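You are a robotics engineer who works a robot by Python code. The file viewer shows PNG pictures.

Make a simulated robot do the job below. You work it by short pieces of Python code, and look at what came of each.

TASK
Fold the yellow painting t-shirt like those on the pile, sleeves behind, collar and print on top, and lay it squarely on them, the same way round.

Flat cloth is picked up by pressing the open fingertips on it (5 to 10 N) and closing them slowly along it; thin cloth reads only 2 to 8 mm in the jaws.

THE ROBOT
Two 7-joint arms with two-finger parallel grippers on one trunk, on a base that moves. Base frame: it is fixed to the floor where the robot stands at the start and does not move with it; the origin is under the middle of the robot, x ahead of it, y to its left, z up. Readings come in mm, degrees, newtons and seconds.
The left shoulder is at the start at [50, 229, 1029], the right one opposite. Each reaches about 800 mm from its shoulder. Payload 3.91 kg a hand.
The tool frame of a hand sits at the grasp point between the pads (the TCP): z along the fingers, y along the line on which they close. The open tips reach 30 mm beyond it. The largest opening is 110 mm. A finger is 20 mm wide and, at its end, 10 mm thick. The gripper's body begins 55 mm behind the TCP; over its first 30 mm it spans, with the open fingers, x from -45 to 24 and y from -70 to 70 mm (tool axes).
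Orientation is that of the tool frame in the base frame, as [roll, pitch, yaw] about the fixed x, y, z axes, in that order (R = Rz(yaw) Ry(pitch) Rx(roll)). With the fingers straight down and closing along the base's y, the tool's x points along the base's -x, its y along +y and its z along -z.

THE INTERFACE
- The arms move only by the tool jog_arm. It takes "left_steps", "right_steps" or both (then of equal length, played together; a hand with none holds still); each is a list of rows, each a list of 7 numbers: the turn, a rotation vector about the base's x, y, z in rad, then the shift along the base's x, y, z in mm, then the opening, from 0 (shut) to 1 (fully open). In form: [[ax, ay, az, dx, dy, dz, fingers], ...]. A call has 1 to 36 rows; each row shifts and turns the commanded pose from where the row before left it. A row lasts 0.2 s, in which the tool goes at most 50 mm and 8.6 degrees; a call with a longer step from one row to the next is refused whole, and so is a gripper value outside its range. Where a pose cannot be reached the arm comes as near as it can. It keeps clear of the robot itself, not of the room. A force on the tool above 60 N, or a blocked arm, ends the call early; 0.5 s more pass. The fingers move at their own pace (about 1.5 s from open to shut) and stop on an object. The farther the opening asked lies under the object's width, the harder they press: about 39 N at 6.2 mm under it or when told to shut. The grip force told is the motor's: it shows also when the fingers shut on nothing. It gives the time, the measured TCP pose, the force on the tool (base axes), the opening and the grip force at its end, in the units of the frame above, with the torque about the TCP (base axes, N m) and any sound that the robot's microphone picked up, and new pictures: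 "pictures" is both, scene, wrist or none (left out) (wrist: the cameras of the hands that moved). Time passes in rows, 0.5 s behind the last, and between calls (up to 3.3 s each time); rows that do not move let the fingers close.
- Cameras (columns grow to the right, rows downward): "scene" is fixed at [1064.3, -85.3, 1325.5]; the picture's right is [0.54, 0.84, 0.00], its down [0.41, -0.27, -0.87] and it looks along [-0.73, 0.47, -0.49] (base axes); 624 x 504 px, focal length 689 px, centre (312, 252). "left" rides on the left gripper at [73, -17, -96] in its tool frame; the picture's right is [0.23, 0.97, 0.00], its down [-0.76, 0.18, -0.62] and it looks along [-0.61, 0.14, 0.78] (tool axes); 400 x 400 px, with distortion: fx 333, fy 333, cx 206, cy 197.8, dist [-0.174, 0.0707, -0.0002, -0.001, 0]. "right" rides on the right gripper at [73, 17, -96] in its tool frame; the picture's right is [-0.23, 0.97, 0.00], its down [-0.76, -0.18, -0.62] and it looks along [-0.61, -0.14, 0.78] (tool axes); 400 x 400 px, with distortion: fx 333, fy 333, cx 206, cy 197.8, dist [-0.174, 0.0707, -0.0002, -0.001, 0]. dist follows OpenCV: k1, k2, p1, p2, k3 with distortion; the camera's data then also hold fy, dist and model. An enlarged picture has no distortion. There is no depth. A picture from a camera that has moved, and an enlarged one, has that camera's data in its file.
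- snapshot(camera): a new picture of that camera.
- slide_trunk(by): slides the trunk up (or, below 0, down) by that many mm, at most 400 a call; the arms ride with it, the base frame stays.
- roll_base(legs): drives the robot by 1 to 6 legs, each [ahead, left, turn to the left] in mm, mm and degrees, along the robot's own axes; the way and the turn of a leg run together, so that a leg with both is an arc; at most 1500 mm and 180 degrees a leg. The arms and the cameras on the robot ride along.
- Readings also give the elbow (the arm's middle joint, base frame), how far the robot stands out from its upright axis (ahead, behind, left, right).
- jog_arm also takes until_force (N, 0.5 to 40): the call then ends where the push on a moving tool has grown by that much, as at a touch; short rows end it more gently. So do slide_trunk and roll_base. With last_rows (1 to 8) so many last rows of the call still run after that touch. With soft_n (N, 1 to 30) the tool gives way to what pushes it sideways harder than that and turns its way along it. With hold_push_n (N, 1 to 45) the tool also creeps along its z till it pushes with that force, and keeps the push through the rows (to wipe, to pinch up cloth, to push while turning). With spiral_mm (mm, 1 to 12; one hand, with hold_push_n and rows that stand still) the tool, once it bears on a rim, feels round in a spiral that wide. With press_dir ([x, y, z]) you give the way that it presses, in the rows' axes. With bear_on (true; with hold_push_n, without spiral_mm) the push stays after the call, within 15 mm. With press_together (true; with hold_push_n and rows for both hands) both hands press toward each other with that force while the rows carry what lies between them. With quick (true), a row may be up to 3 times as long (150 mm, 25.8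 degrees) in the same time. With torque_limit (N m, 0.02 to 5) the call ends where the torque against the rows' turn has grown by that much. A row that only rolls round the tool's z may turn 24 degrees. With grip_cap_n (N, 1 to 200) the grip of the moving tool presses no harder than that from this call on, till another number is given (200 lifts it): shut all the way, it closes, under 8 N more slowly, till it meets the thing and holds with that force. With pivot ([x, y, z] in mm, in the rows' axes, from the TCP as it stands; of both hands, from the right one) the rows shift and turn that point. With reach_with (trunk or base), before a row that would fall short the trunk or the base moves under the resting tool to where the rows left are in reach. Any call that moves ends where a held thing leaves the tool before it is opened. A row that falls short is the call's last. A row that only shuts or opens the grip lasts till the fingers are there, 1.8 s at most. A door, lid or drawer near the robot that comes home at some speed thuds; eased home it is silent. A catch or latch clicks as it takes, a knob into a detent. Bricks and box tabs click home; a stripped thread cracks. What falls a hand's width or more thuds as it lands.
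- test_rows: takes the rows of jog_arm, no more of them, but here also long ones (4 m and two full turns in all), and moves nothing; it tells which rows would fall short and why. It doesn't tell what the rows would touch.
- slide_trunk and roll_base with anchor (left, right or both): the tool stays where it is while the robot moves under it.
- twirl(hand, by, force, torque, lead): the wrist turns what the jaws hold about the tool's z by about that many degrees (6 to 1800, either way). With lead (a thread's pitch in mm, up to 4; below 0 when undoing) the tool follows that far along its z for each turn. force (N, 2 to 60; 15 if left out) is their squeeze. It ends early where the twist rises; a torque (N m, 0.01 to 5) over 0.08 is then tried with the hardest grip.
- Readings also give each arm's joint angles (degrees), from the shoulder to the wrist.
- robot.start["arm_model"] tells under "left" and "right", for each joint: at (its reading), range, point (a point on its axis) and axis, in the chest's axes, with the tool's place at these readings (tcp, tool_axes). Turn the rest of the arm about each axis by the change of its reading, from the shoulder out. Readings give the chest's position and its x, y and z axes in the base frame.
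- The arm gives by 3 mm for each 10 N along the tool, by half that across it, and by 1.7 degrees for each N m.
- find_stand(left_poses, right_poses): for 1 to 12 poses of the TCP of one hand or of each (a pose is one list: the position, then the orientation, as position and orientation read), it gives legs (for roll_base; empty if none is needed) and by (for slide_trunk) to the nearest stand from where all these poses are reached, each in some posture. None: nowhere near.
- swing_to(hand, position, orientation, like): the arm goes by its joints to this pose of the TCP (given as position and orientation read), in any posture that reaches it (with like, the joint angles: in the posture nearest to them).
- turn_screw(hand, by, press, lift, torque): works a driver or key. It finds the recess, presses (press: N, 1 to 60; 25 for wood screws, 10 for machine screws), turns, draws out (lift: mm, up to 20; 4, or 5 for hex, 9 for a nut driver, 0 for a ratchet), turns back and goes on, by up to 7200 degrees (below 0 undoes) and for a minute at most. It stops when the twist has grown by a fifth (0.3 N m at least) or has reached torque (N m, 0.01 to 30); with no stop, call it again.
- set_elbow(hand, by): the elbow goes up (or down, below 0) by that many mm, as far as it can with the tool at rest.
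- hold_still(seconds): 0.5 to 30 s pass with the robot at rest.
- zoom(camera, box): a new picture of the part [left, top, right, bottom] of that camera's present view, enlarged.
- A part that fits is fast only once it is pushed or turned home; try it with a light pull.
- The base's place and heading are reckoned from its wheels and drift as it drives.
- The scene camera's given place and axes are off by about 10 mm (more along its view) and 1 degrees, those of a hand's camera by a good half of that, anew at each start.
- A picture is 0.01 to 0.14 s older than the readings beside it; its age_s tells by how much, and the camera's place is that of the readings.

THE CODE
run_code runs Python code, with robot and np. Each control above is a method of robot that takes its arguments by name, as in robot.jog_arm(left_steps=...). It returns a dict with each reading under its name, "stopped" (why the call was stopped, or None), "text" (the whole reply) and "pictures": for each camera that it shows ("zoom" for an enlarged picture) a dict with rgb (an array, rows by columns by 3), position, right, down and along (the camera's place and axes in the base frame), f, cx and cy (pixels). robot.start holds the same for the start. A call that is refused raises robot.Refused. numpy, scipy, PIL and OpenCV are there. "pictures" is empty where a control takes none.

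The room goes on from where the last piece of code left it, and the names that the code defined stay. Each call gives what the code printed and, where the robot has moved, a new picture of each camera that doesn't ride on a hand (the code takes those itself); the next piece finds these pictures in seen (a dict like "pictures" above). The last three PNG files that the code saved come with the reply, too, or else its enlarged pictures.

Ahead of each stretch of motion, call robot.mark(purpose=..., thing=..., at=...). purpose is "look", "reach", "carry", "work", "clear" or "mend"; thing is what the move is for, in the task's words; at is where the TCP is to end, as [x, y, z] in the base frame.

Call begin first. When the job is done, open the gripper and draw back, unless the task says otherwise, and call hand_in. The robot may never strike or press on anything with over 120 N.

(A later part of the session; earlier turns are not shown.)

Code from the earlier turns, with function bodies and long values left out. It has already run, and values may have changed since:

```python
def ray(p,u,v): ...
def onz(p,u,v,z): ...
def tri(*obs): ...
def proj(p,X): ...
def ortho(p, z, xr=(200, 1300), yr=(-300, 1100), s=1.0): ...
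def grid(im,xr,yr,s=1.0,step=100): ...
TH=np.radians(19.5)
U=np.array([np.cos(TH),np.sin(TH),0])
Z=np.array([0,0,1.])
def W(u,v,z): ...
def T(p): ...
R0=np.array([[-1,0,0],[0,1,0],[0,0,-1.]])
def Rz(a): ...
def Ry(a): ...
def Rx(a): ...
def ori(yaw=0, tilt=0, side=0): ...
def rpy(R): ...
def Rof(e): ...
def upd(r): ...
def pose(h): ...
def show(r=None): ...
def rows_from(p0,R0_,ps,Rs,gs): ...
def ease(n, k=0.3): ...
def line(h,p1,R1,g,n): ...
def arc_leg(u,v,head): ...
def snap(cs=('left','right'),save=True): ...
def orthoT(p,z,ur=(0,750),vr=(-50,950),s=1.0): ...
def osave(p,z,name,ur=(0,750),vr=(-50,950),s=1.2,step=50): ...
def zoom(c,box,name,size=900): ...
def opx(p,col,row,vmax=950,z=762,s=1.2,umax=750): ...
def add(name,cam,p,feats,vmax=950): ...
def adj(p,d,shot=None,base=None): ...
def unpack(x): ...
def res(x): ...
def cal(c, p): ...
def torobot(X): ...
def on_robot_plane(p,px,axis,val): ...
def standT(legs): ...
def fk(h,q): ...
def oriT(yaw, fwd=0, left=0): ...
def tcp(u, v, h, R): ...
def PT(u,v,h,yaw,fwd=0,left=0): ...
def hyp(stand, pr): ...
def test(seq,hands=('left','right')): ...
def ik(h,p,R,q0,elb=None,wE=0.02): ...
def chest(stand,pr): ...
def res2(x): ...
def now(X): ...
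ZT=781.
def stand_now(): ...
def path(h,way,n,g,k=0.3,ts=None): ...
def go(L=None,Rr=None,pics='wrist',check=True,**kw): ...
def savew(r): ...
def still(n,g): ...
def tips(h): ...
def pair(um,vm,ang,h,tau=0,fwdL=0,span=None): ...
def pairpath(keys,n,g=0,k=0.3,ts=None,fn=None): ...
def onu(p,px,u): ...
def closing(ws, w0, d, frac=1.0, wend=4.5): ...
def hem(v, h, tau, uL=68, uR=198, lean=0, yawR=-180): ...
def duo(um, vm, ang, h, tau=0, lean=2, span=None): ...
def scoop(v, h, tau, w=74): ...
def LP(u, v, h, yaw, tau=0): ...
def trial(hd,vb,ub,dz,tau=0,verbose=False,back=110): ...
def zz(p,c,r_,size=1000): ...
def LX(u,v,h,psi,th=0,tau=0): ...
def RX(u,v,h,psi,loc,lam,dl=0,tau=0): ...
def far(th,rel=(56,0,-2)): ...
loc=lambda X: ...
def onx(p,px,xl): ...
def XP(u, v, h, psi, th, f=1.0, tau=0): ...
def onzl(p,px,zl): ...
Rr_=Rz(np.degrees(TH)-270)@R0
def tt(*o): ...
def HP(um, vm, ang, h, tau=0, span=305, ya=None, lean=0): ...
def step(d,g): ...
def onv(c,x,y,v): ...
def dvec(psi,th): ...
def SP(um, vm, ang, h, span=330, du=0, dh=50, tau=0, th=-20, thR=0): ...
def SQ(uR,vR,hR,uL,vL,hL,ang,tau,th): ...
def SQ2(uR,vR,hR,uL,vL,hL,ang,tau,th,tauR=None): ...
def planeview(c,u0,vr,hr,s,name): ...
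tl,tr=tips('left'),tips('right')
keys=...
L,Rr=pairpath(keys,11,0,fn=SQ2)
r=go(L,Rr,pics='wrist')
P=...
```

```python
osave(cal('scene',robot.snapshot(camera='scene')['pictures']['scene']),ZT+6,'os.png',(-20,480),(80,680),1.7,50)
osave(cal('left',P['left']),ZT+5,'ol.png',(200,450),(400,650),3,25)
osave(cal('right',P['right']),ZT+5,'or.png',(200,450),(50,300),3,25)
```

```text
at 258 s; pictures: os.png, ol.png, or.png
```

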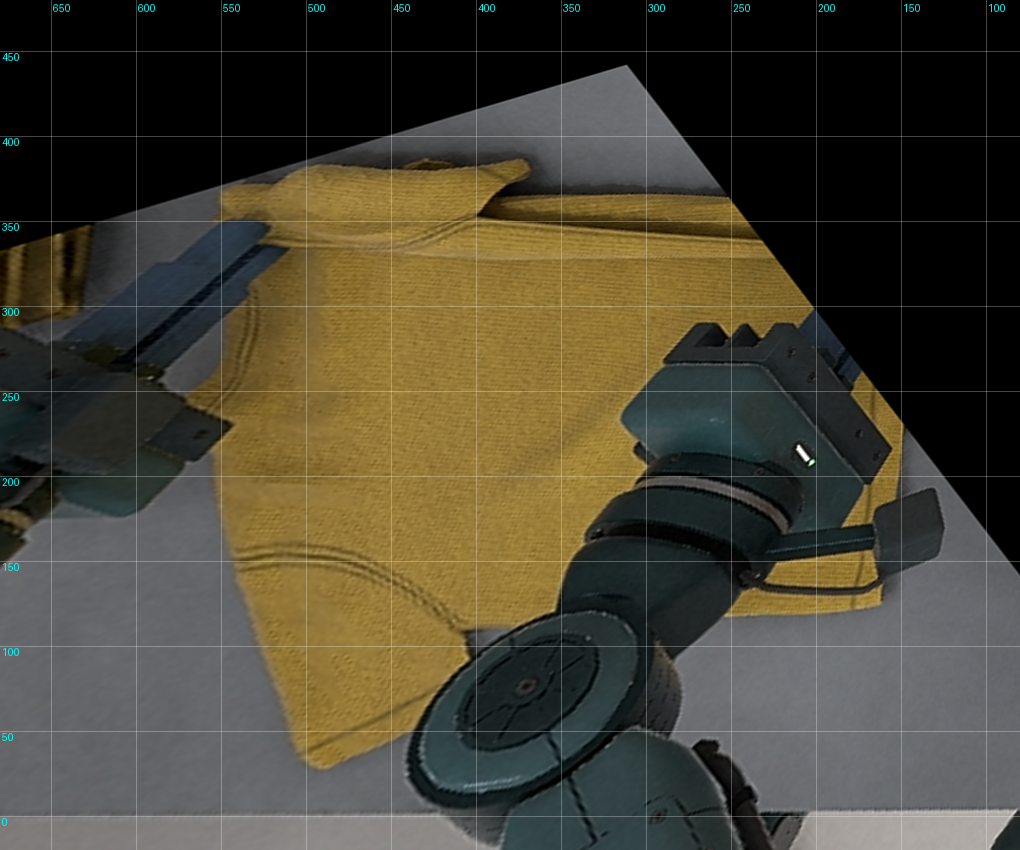

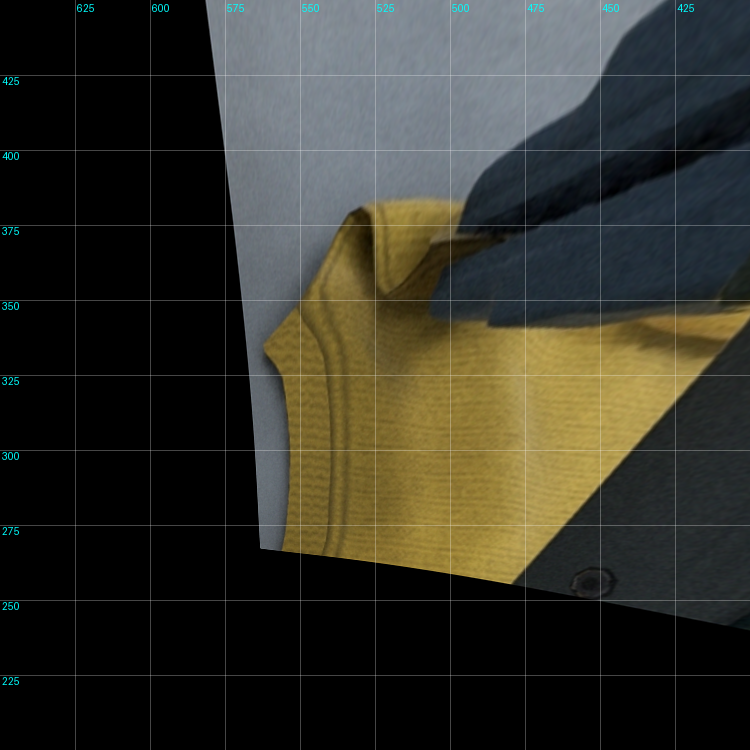

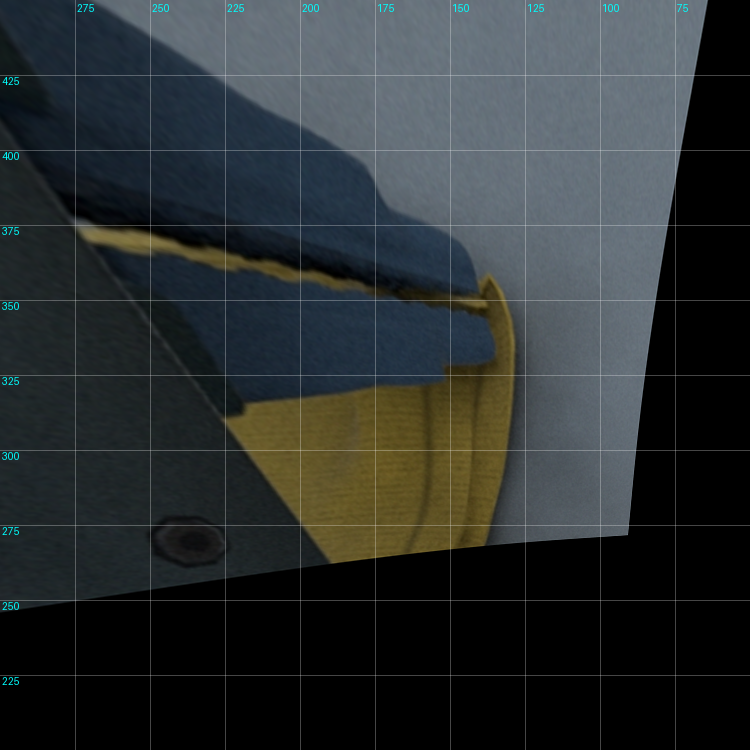

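```python
p0,Ra=pose('left');p1,Rb=pose('right')
pl=PT(380,500,130,-90);pr=(tcp(150,160,170,Rr_),Rr_)
robot.mark(purpose='clear',thing='yellow painting t-shirt',at=[float(x) for x in pl[0]])
L=still(2,0.2)+path('left',[(p0-Ra[:,2]*40+[0,0,12],Ra),pl],11,(0.2,0.4),ts=[0,0.35,1])
Rr=still(2,0.2)+path('right',[(p1-Rb[:,2]*40+[0,0,12],Rb),pr],11,(0.2,0.4),ts=[0,0.3,1])
r=go(L,Rr,pics='wrist')
if r is not None:
    P=snap(('left','right'))
    zs=zoom('scene',[440,290,624,504],'zs.png',860)
```

```text
stopped: None t 261.1
left T [381.2 500.1 941.9] rpy [-179.9    0.   109.8] F [0.0, 0.3, -0.4] w 44.1 g 0.1 elbowT [ 132.7  664.8 1166.1] q [103.7, 44.1, -111.1, 70.8, 103.2, -82.7, -52.5]
right T [149.6 159.7 980.9] rpy [-179.7    0.   -70.4] F [0.0, 0.2, 0.1] w 44.1 g 0.1 elbowT [   2.9 -102.6 1186. ] q [104.4, 25.8, -96.8, 104.8, -77.9, 86.2, 154.6]
base [191.1, 213.7, 5.7] [-236.5  308.3    0. ] chest [188.3, 213.6, 1116.5] out [620.0, 300.0, 500.0, 400.0]
["left joints allow a turn about the tool's z of: [120.0, -230.0]", "right joints allow a turn about the tool's z of: [20.0, -320.0]"]
at 261 s; pictures: scene, left.png, right.png, zs.png
```

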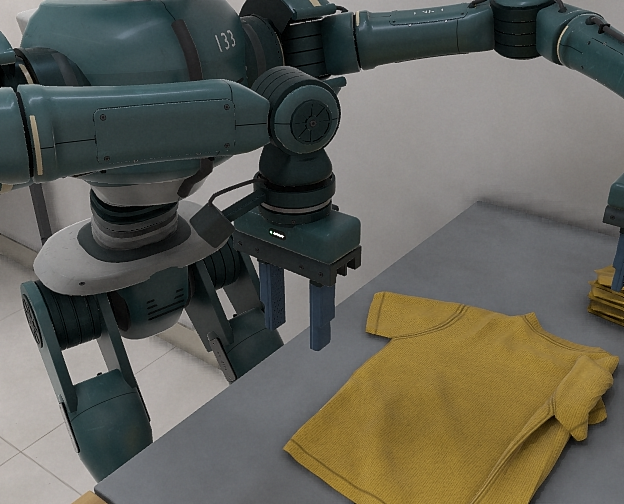

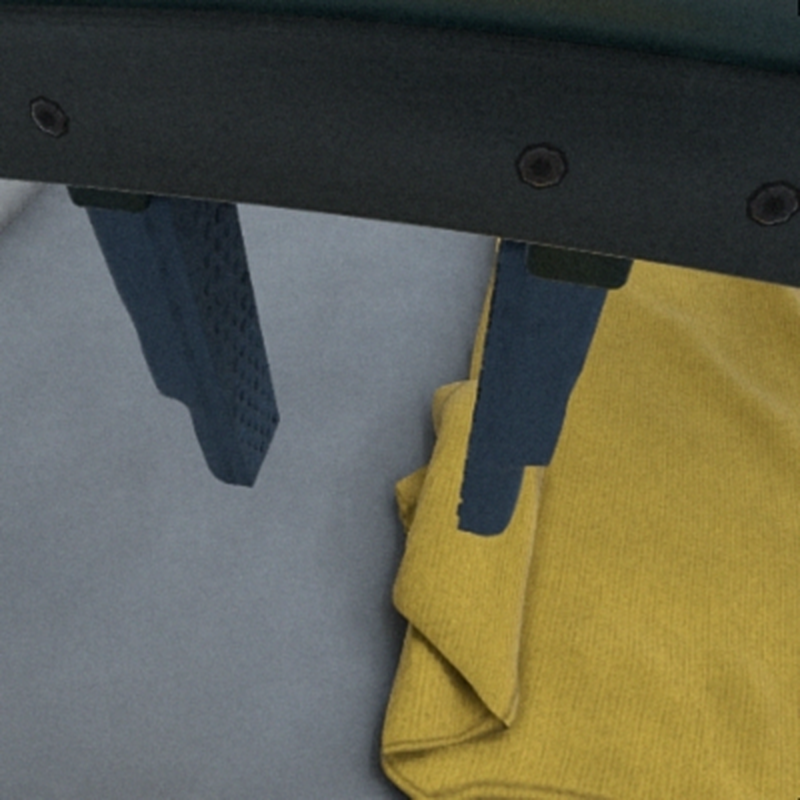

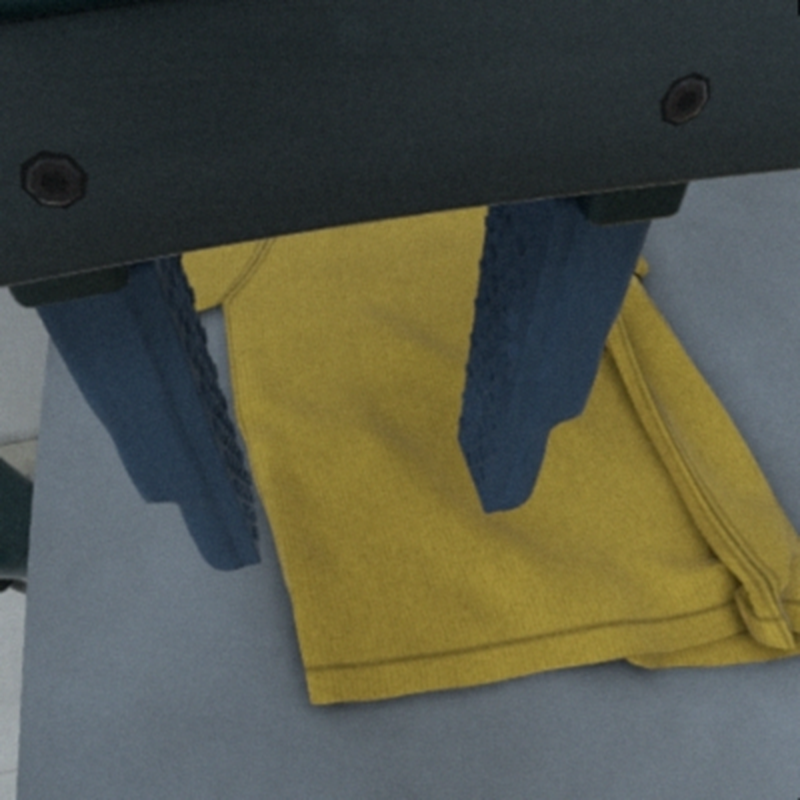

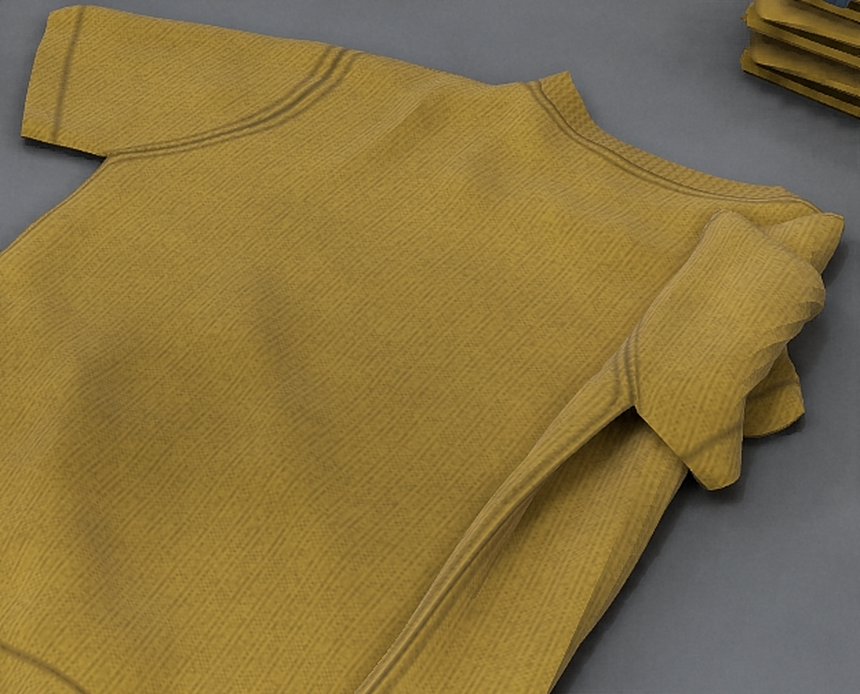

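```python
zl=zoom('left',[110,0,270,230],'zl.png',700)
cs=cal('scene',zs);k=zs['rgb'].shape[1]/860;pl_=cal('left',P['left']);pr_=cal('right',P['right'])
def f2(x,y): return (399.5-x/2,399.5-y/2)
print('cuff top',tt((cs,803*k,412*k),(pl_,*f2(397,487))))
print('bulge',tt((cs,822*k,285*k),(pl_,*f2(397,603))))
print('cuff bottom',tt((cs,735*k,486*k),(pl_,*f2(438,388))))
print('shoulder end',tt((cs,722*k,210*k),(pl_,*f2(510,727))))
print('fold corner',tt((cs,843*k,217*k),(pl_,*f2(383,752))))
osave(pl_,ZT+12,'ol.png',(250,470),(330,580),3.5,25)
osave(pr_,ZT+5,'or.png',(60,420),(90,450),2.5,25)
```

```text
cuff top (array([387.7, 428.9,   5. ]), [0.9, 0.9])
bulge (array([374.4, 486.5,  18.3]), [0.3, 0.3])
cuff bottom (array([381. , 372.7,   9.4]), [2.0, 2.0])
shoulder end (array([326.1, 520.7,  10.6]), [0.7, 0.7])
fold corner (array([367.2, 539.1,  14.6]), [0.1, 0.1])
at 261 s; pictures: zl.png, ol.png, or.png
```

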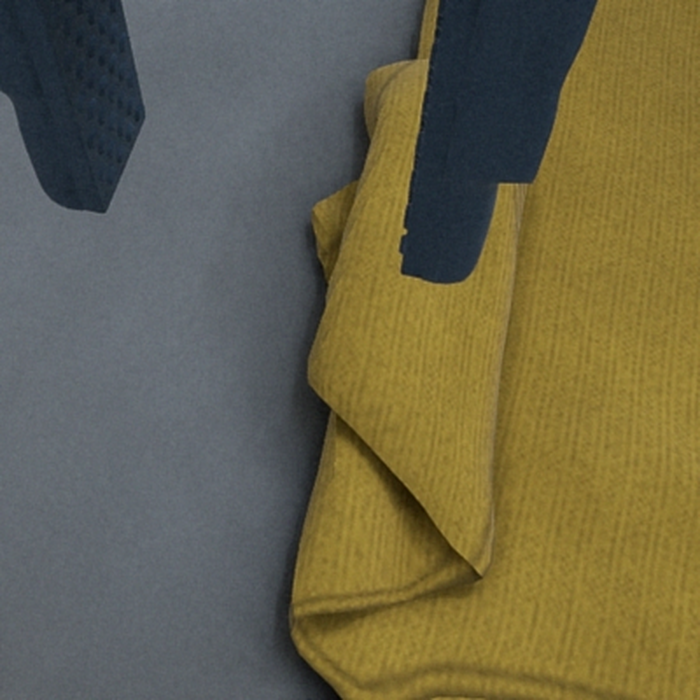

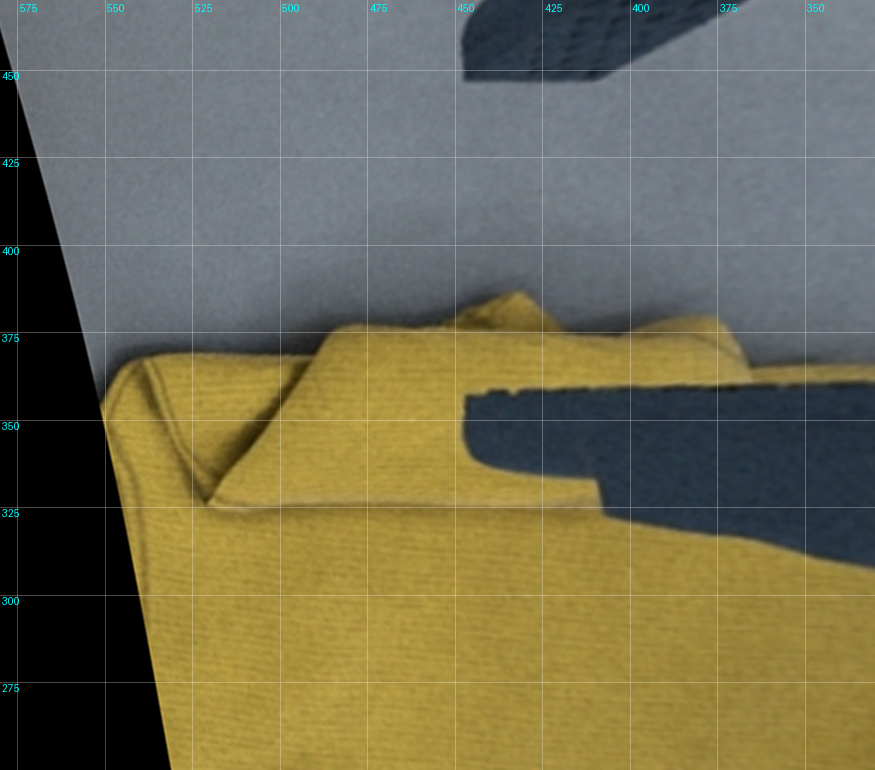

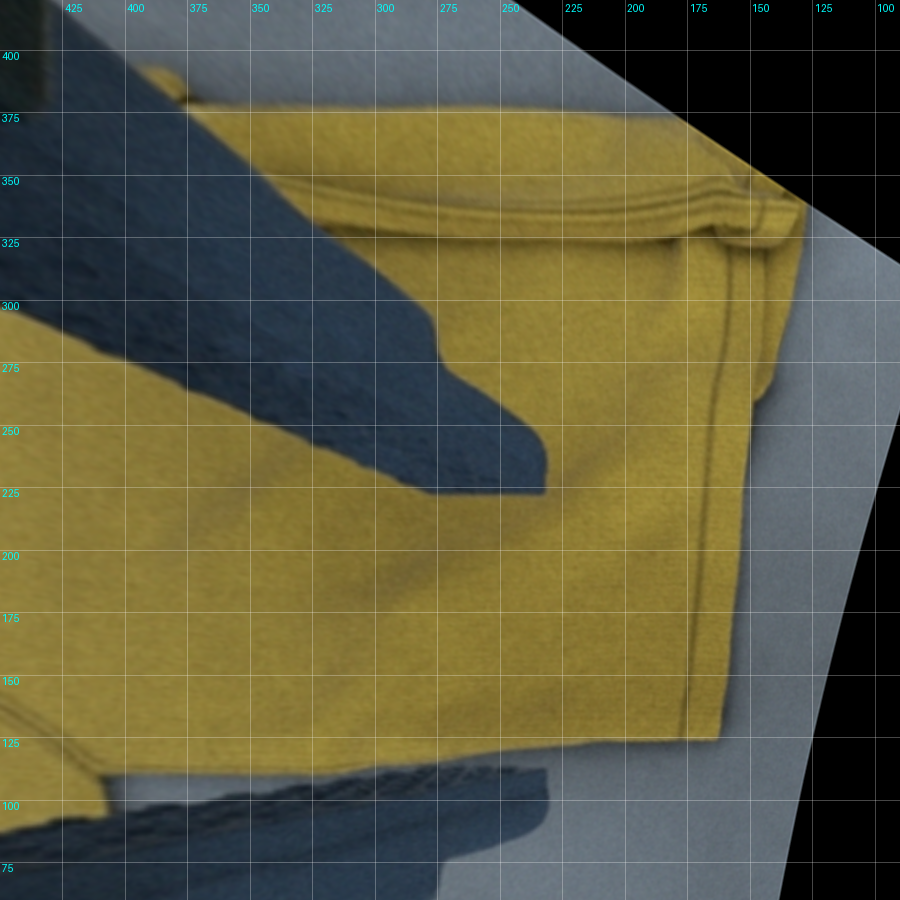

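```python
pl=PT(390,432,10,-180)
robot.mark(purpose='reach',thing='cuff of the folded-in sleeve',at=[float(x) for x in pl[0]])
r=go(path('left',[PT(394,445,60,-160),pl],14,(0.4,56/110),k=0.15),None,pics='wrist')
if r is not None:
    P=snap(('left',))
    zs=zoom('scene',[520,340,624,470],'zs.png',700)
```

```text
stopped: None t 264.4
left T [389.4 432.2 820.7] rpy [179.9   0.   19.1] F [0.4, 0.3, -0.1] w 56.3 g 0.1 elbowT [ 160.   604.3 1102.1] q [88.0, 32.3, -108.8, 61.0, 98.5, -71.8, -139.5]
right T [149.7 159.8 980.7] rpy [-179.7    0.   -70.4] F [-0.1, 0.2, 0.2] w 44.1 g 0.1 elbowT [   2.9 -102.6 1186. ] q [104.2, 25.8, -96.9, 104.8, -78.0, 86.1, 154.6]
base [191.1, 213.7, 5.7] [-236.5  308.3    0. ] chest [188.3, 213.7, 1117.8] out [680.0, 300.0, 450.0, 400.0]
["left joints allow a turn about the tool's z of: [30.0, -320.0]"]
at 264 s; pictures: scene, left.png, zs.png
```

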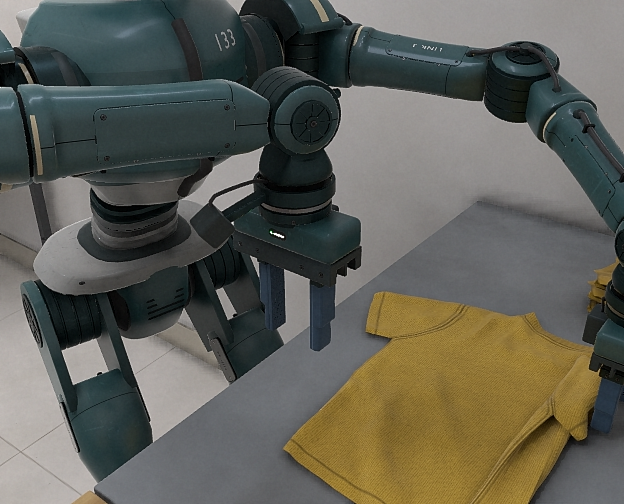

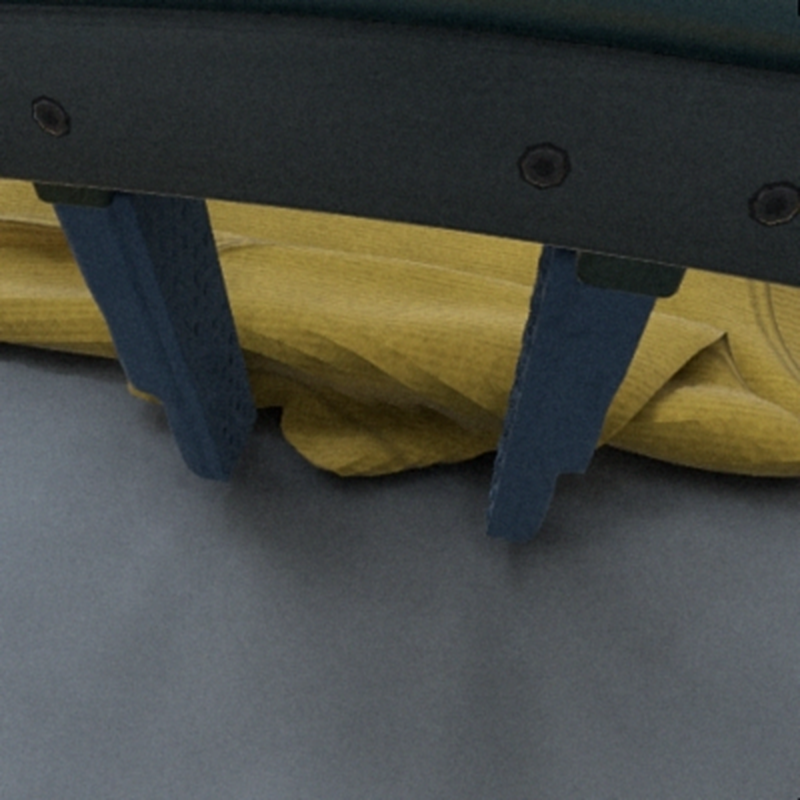

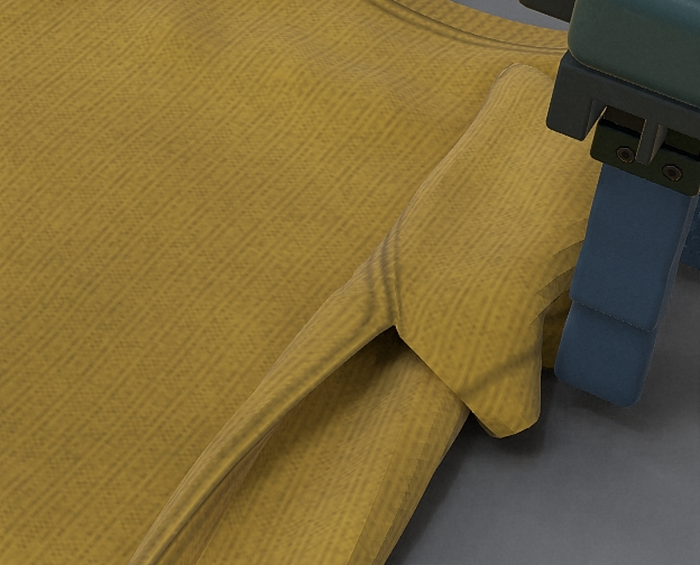

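```python
g0=56/110
robot.mark(purpose='reach',thing='cuff of the folded-in sleeve',at=[float(x) for x in PT(380,432,1,-180)[0]])
ws=[48,40,33,26,20,14,9,4,0,0,0]
L=[step(-5*Z-2*U,g0),step(-2*Z-4*U,g0),step(-3.5*U,g0)]+still(1,g0)+still(len(ws),np.array(ws)/110)
r=go(L,None,pics='wrist',hold_push_n=4,press_dir=[0,0,-1],grip_cap_n=30)
P=snap(('left',));print(tips('left'))
zs=zoom('scene',[520,340,624,470],'zs.png',700)
```

```text
stopped: None t 268.9
left T [379.8 432.4 810.9] rpy [-179.9   -0.3   19.6] F [-0.8, 2.5, 4.4] w 3.1 g 39.1 elbowT [ 158.2  611.4 1097.8] q [87.2, 33.5, -109.0, 64.1, 96.7, -70.4, -136.8]
right T [149.3 159.9 981. ] rpy [-179.7    0.   -70.4] F [0.0, 0.2, 0.3] w 44.1 g 0.1 elbowT [   2.9 -102.6 1186. ] q [104.2, 25.8, -96.9, 104.8, -78.0, 86.1, 154.6]
base [191.1, 213.7, 5.7] [-236.5  308.3    0. ] chest [187.8, 213.6, 1117.8] out [670.0, 300.0, 450.0, 400.0]
["left joints allow a turn about the tool's z of: [30.0, -310.0]"]
[380.  432.5  -0.1]
at 269 s; pictures: scene, left.png, zs.png
```

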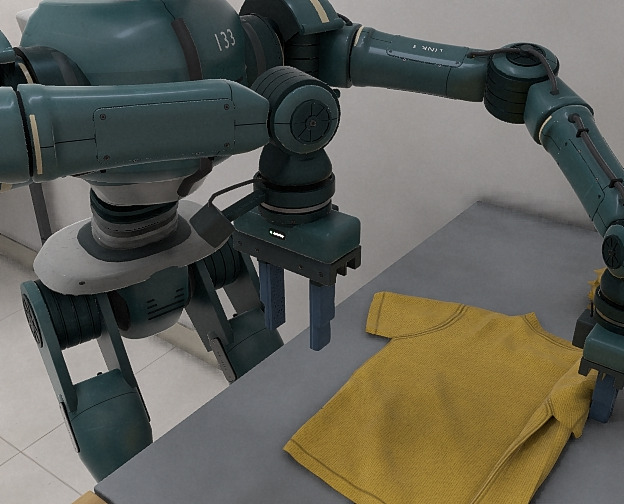

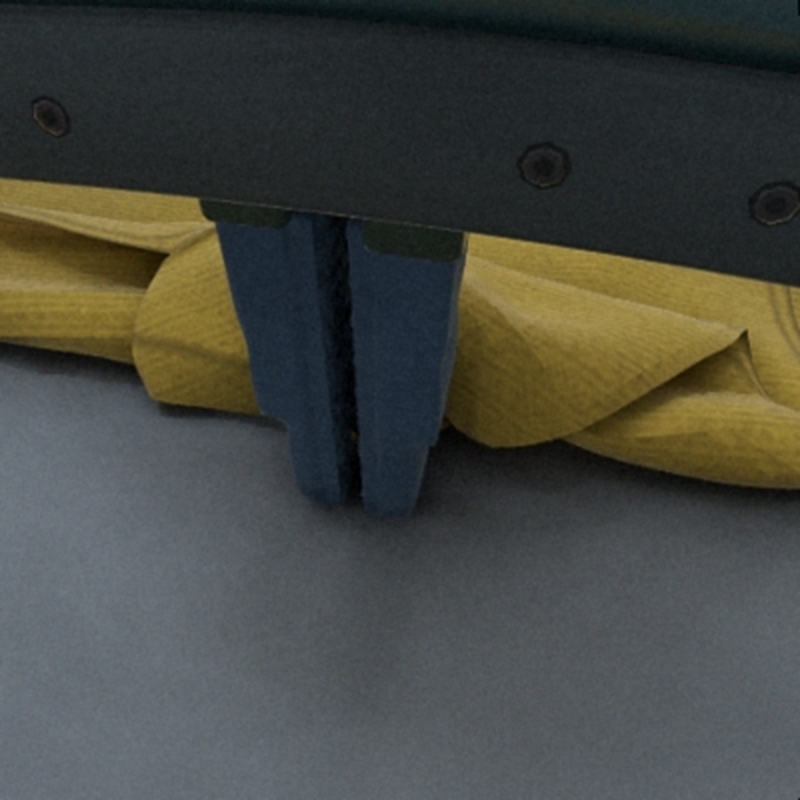

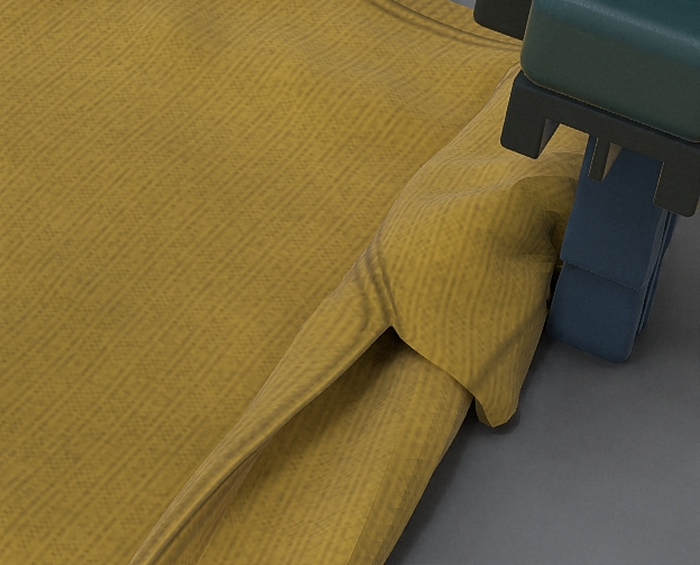

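```python
def PL(u,v,h,yaw,tau=0):
    R=Rz(np.degrees(TH))@Ry(-tau)@Rz(yaw)@R0;return tcp(u,v,h,R),R
robot.mark(purpose='work',thing='sleeve of the yellow painting t-shirt',at=[float(x) for x in PL(340,450,72,-180,10)[0]])
r=go(path('left',[PL(388,435,22,-180),PL(375,442,58,-180,3),PL(340,450,72,-180,10)],7,0),None,pics='wrist')
P=snap(('left',));print(tips('left'))
zs=zoom('scene',[480,290,624,470],'zs.png',700)
```

```text
stopped: None t 270.7
left T [334.2 449.  881. ] rpy [179.7  -9.8  19.1] F [0.3, -0.1, -0.3] w 3.1 g 38.6 elbowT [ 125.8  682.3 1143. ] q [98.6, 47.9, -111.0, 93.1, 86.7, -69.7, -121.2]
right T [149.8 159.7 980.9] rpy [-179.7    0.   -70.4] F [-0.3, 0.2, 0.4] w 44.1 g 0.0 elbowT [   2.9 -102.6 1186. ] q [104.3, 25.8, -96.8, 104.8, -77.9, 86.2, 154.6]
base [191.1, 213.7, 5.7] [-236.5  308.3    0. ] chest [188.3, 213.6, 1117.0] out [600.0, 300.0, 520.0, 400.0]
["left joints allow a turn about the tool's z of: [50.0, -290.0]"]
[339.3 448.8  70.4]
at 271 s; pictures: scene, left.png, zs.png
```

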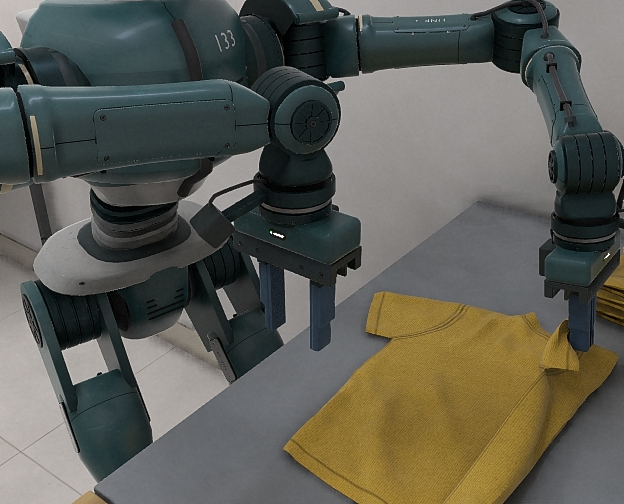

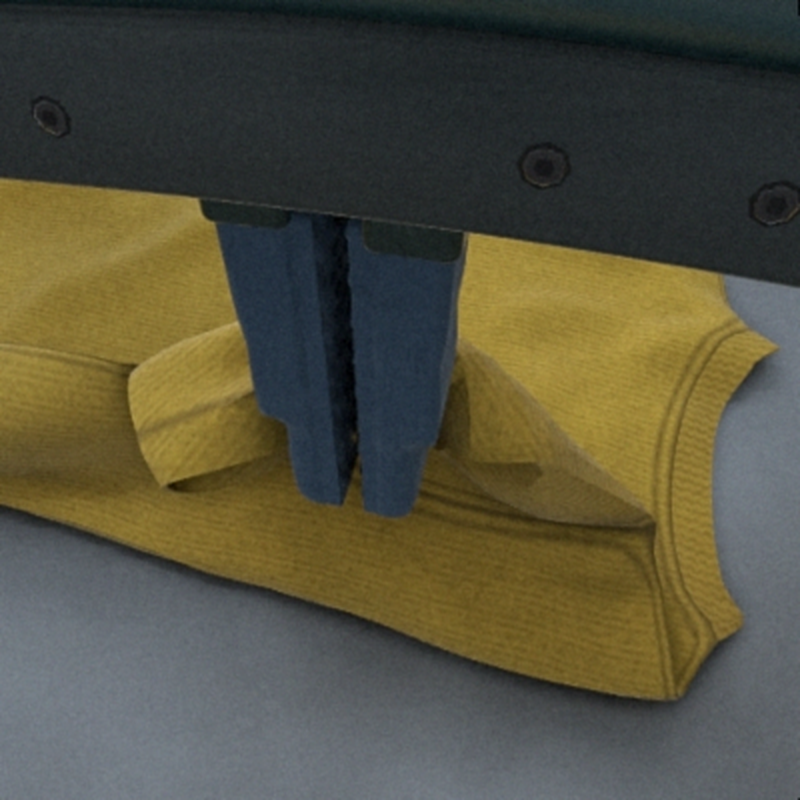

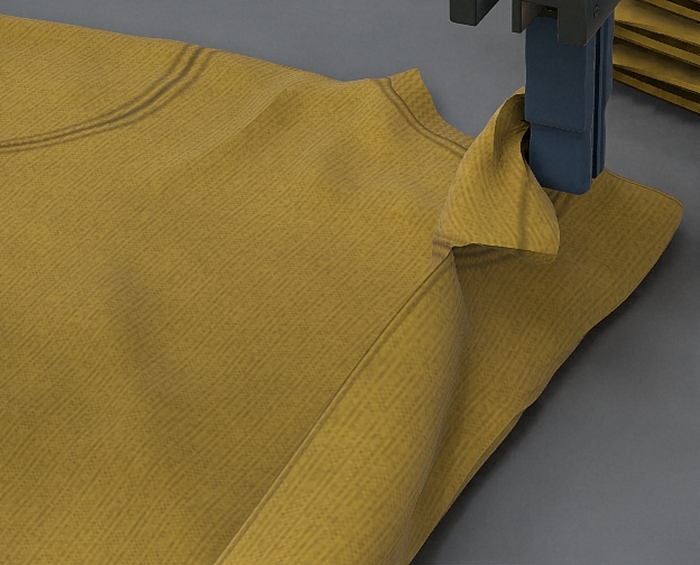

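```python
robot.mark(purpose='work',thing='sleeve of the yellow painting t-shirt',at=[float(x) for x in PL(255,452,30,-180,35)[0]])
r=go(path('left',[PL(295,452,62,-180,22),PL(255,452,30,-180,35)],7,0),None,pics='wrist')
P=snap(('left','right'));print(tips('left'))
zs=zoom('scene',[440,290,624,504],'zs.png',860)
```

```text
stopped: None t 272.9
left T [238.4 452.6 835.2] rpy [-179.8  -34.9   19.9] F [0.3, 0.2, 0.1] w 3.1 g 39.5 elbowT [  95.3  724.5 1111.1] q [91.0, 57.6, -119.1, 127.9, 34.8, -70.5, -78.9]
right T [149.7 159.8 980.7] rpy [-179.7    0.   -70.4] F [-0.3, 0.0, 0.5] w 44.1 g 0.1 elbowT [   2.9 -102.6 1186. ] q [104.3, 25.8, -96.8, 104.8, -77.9, 86.2, 154.6]
base [191.1, 213.7, 5.7] [-236.5  308.3    0. ] chest [188.3, 213.6, 1117.0] out [470.0, 300.0, 550.0, 400.0]
["left joints allow a turn about the tool's z of: [110.0, -340.0]"]
[255.5 452.8  29.6]
at 273 s; pictures: scene, left.png, right.png, zs.png
```

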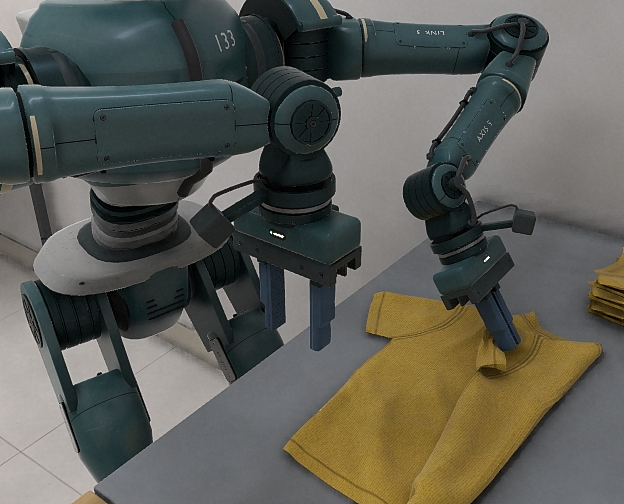

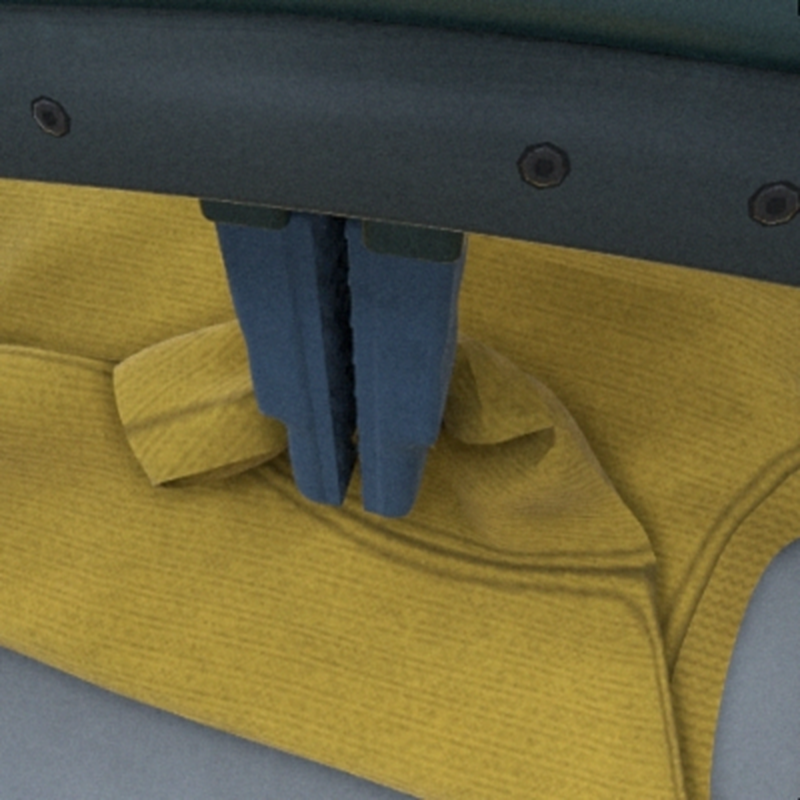

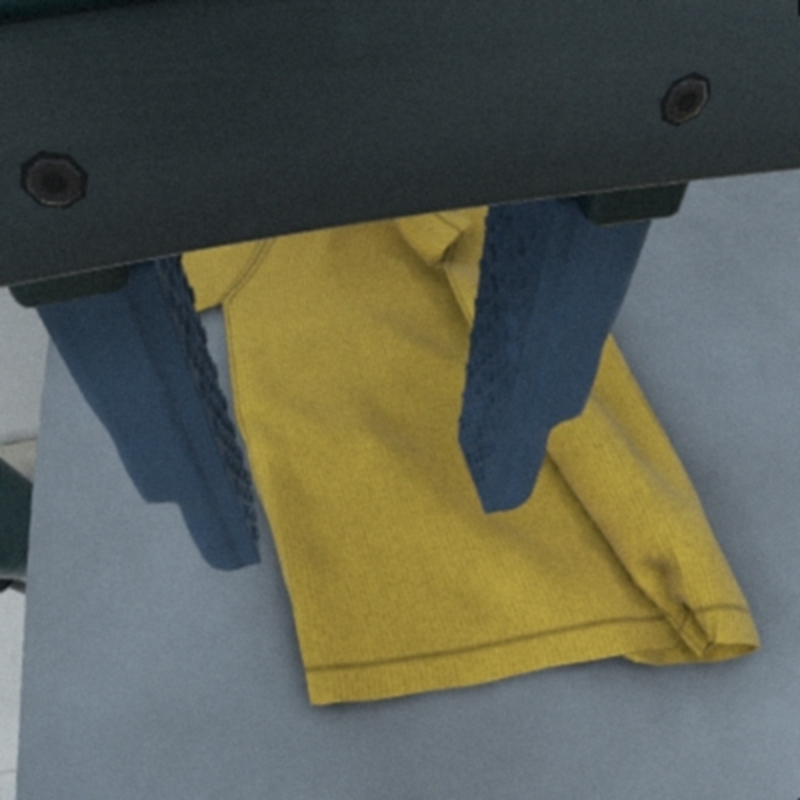

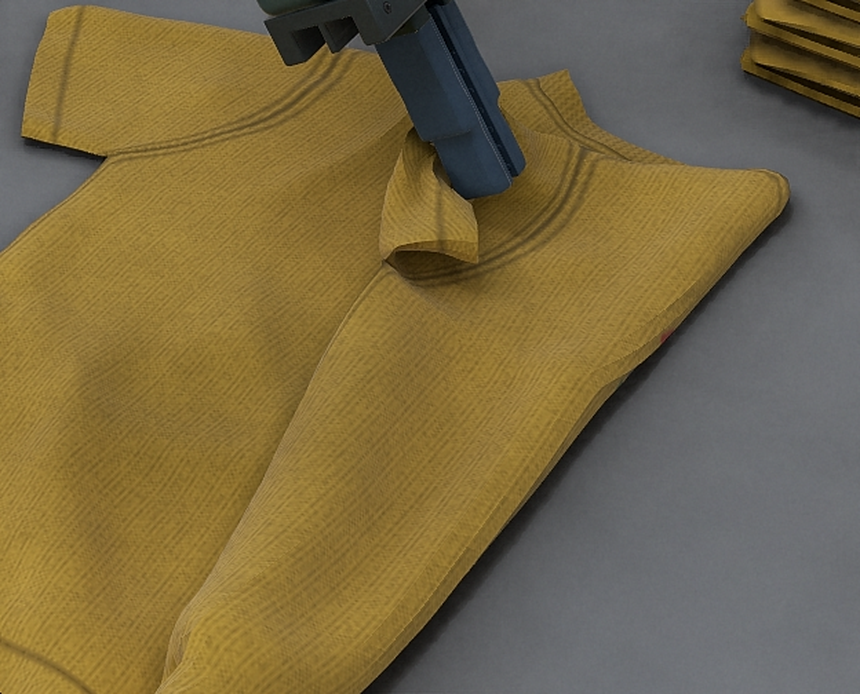

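```python
osave(cal('scene',zs),ZT+8,'os.png',(100,420),(150,620),2.2,25)
osave(cal('left',P['left']),ZT+8,'ol.png',(150,400),(330,600),3,25)
osave(cal('right',P['right']),ZT+8,'or.png',(60,420),(90,450),2.5,25)
```

```text
at 273 s; pictures: os.png, ol.png, or.png
```

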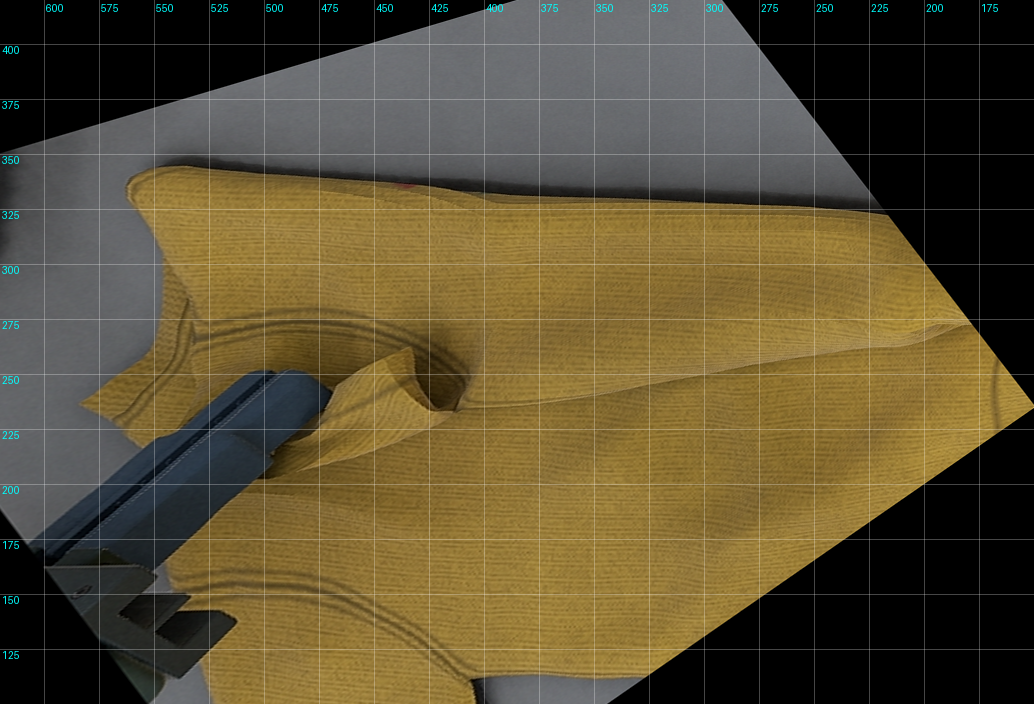

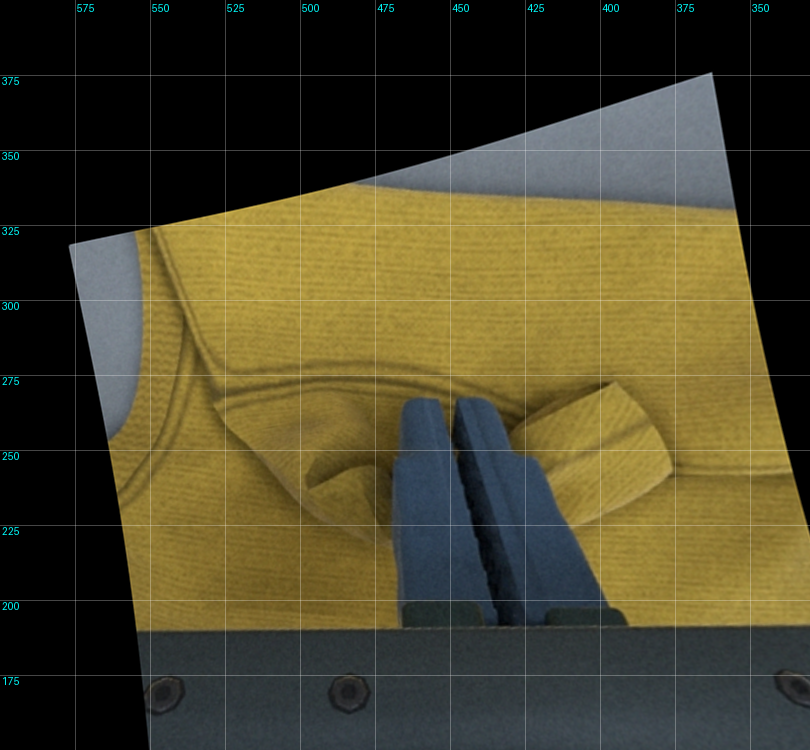

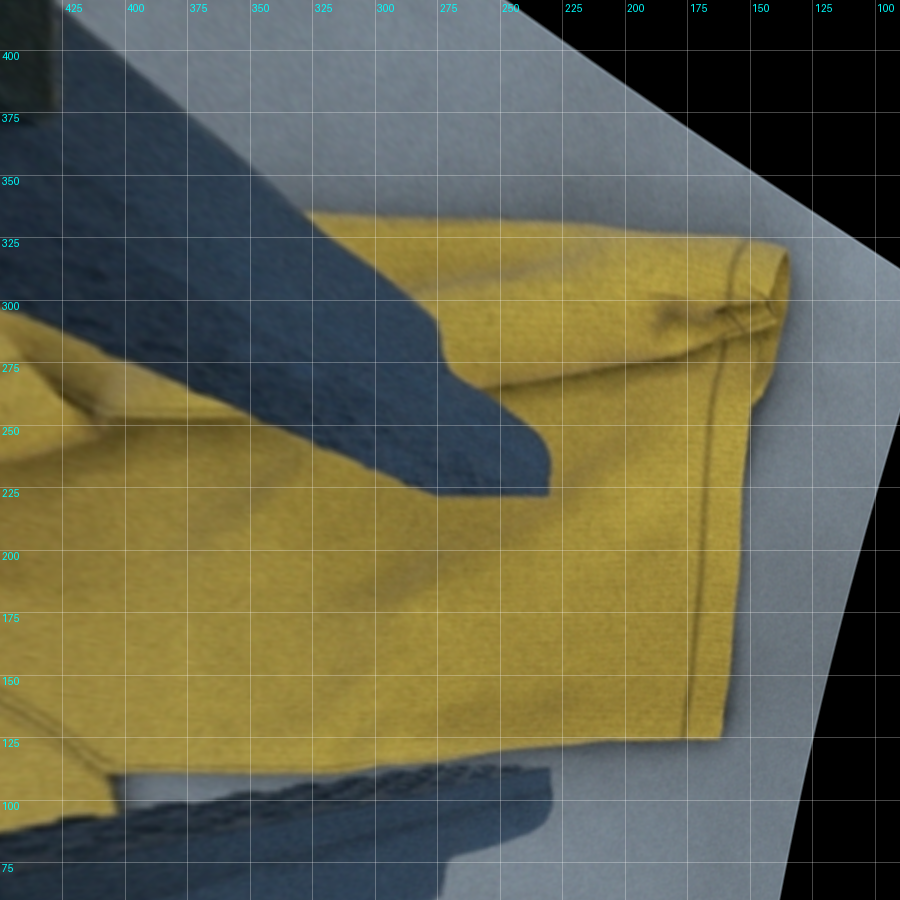

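```python
robot.mark(purpose='mend',thing='first side fold of the yellow painting t-shirt',at=[float(x) for x in PL(412,452,85,-180,10)[0]])
r=go(path('left',[PL(290,452,85,-180,25),PL(360,452,105,-180,15),PL(412,452,85,-180,10)],9,0),None,pics='wrist')
P=snap(('left','right'));print(tips('left'))
zs=zoom('scene',[440,290,624,504],'zs.png',860)
```

```text
stopped: None t 275.2
left T [406.8 452.  895.4] rpy [179.6 -10.3  19.5] F [-0.1, 0.1, -0.1] w 3.1 g 38.8 elbowT [ 146.6  641.8 1142. ] q [97.1, 39.6, -109.1, 72.0, 92.7, -70.4, -134.4]
right T [149.7 159.9 980.7] rpy [-179.7    0.   -70.4] F [-0.2, 0.2, 0.1] w 44.1 g 0.1 elbowT [   2.9 -102.6 1186. ] q [104.3, 25.8, -96.8, 104.8, -77.9, 86.2, 154.6]
base [191.1, 213.7, 5.7] [-236.5  308.3    0. ] chest [188.2, 213.6, 1117.2] out [670.0, 300.0, 480.0, 400.0]
["left joints allow a turn about the tool's z of: [30.0, -310.0]"]
[412.2 451.8  84.9]
at 276 s; pictures: scene, left.png, right.png, zs.png
```

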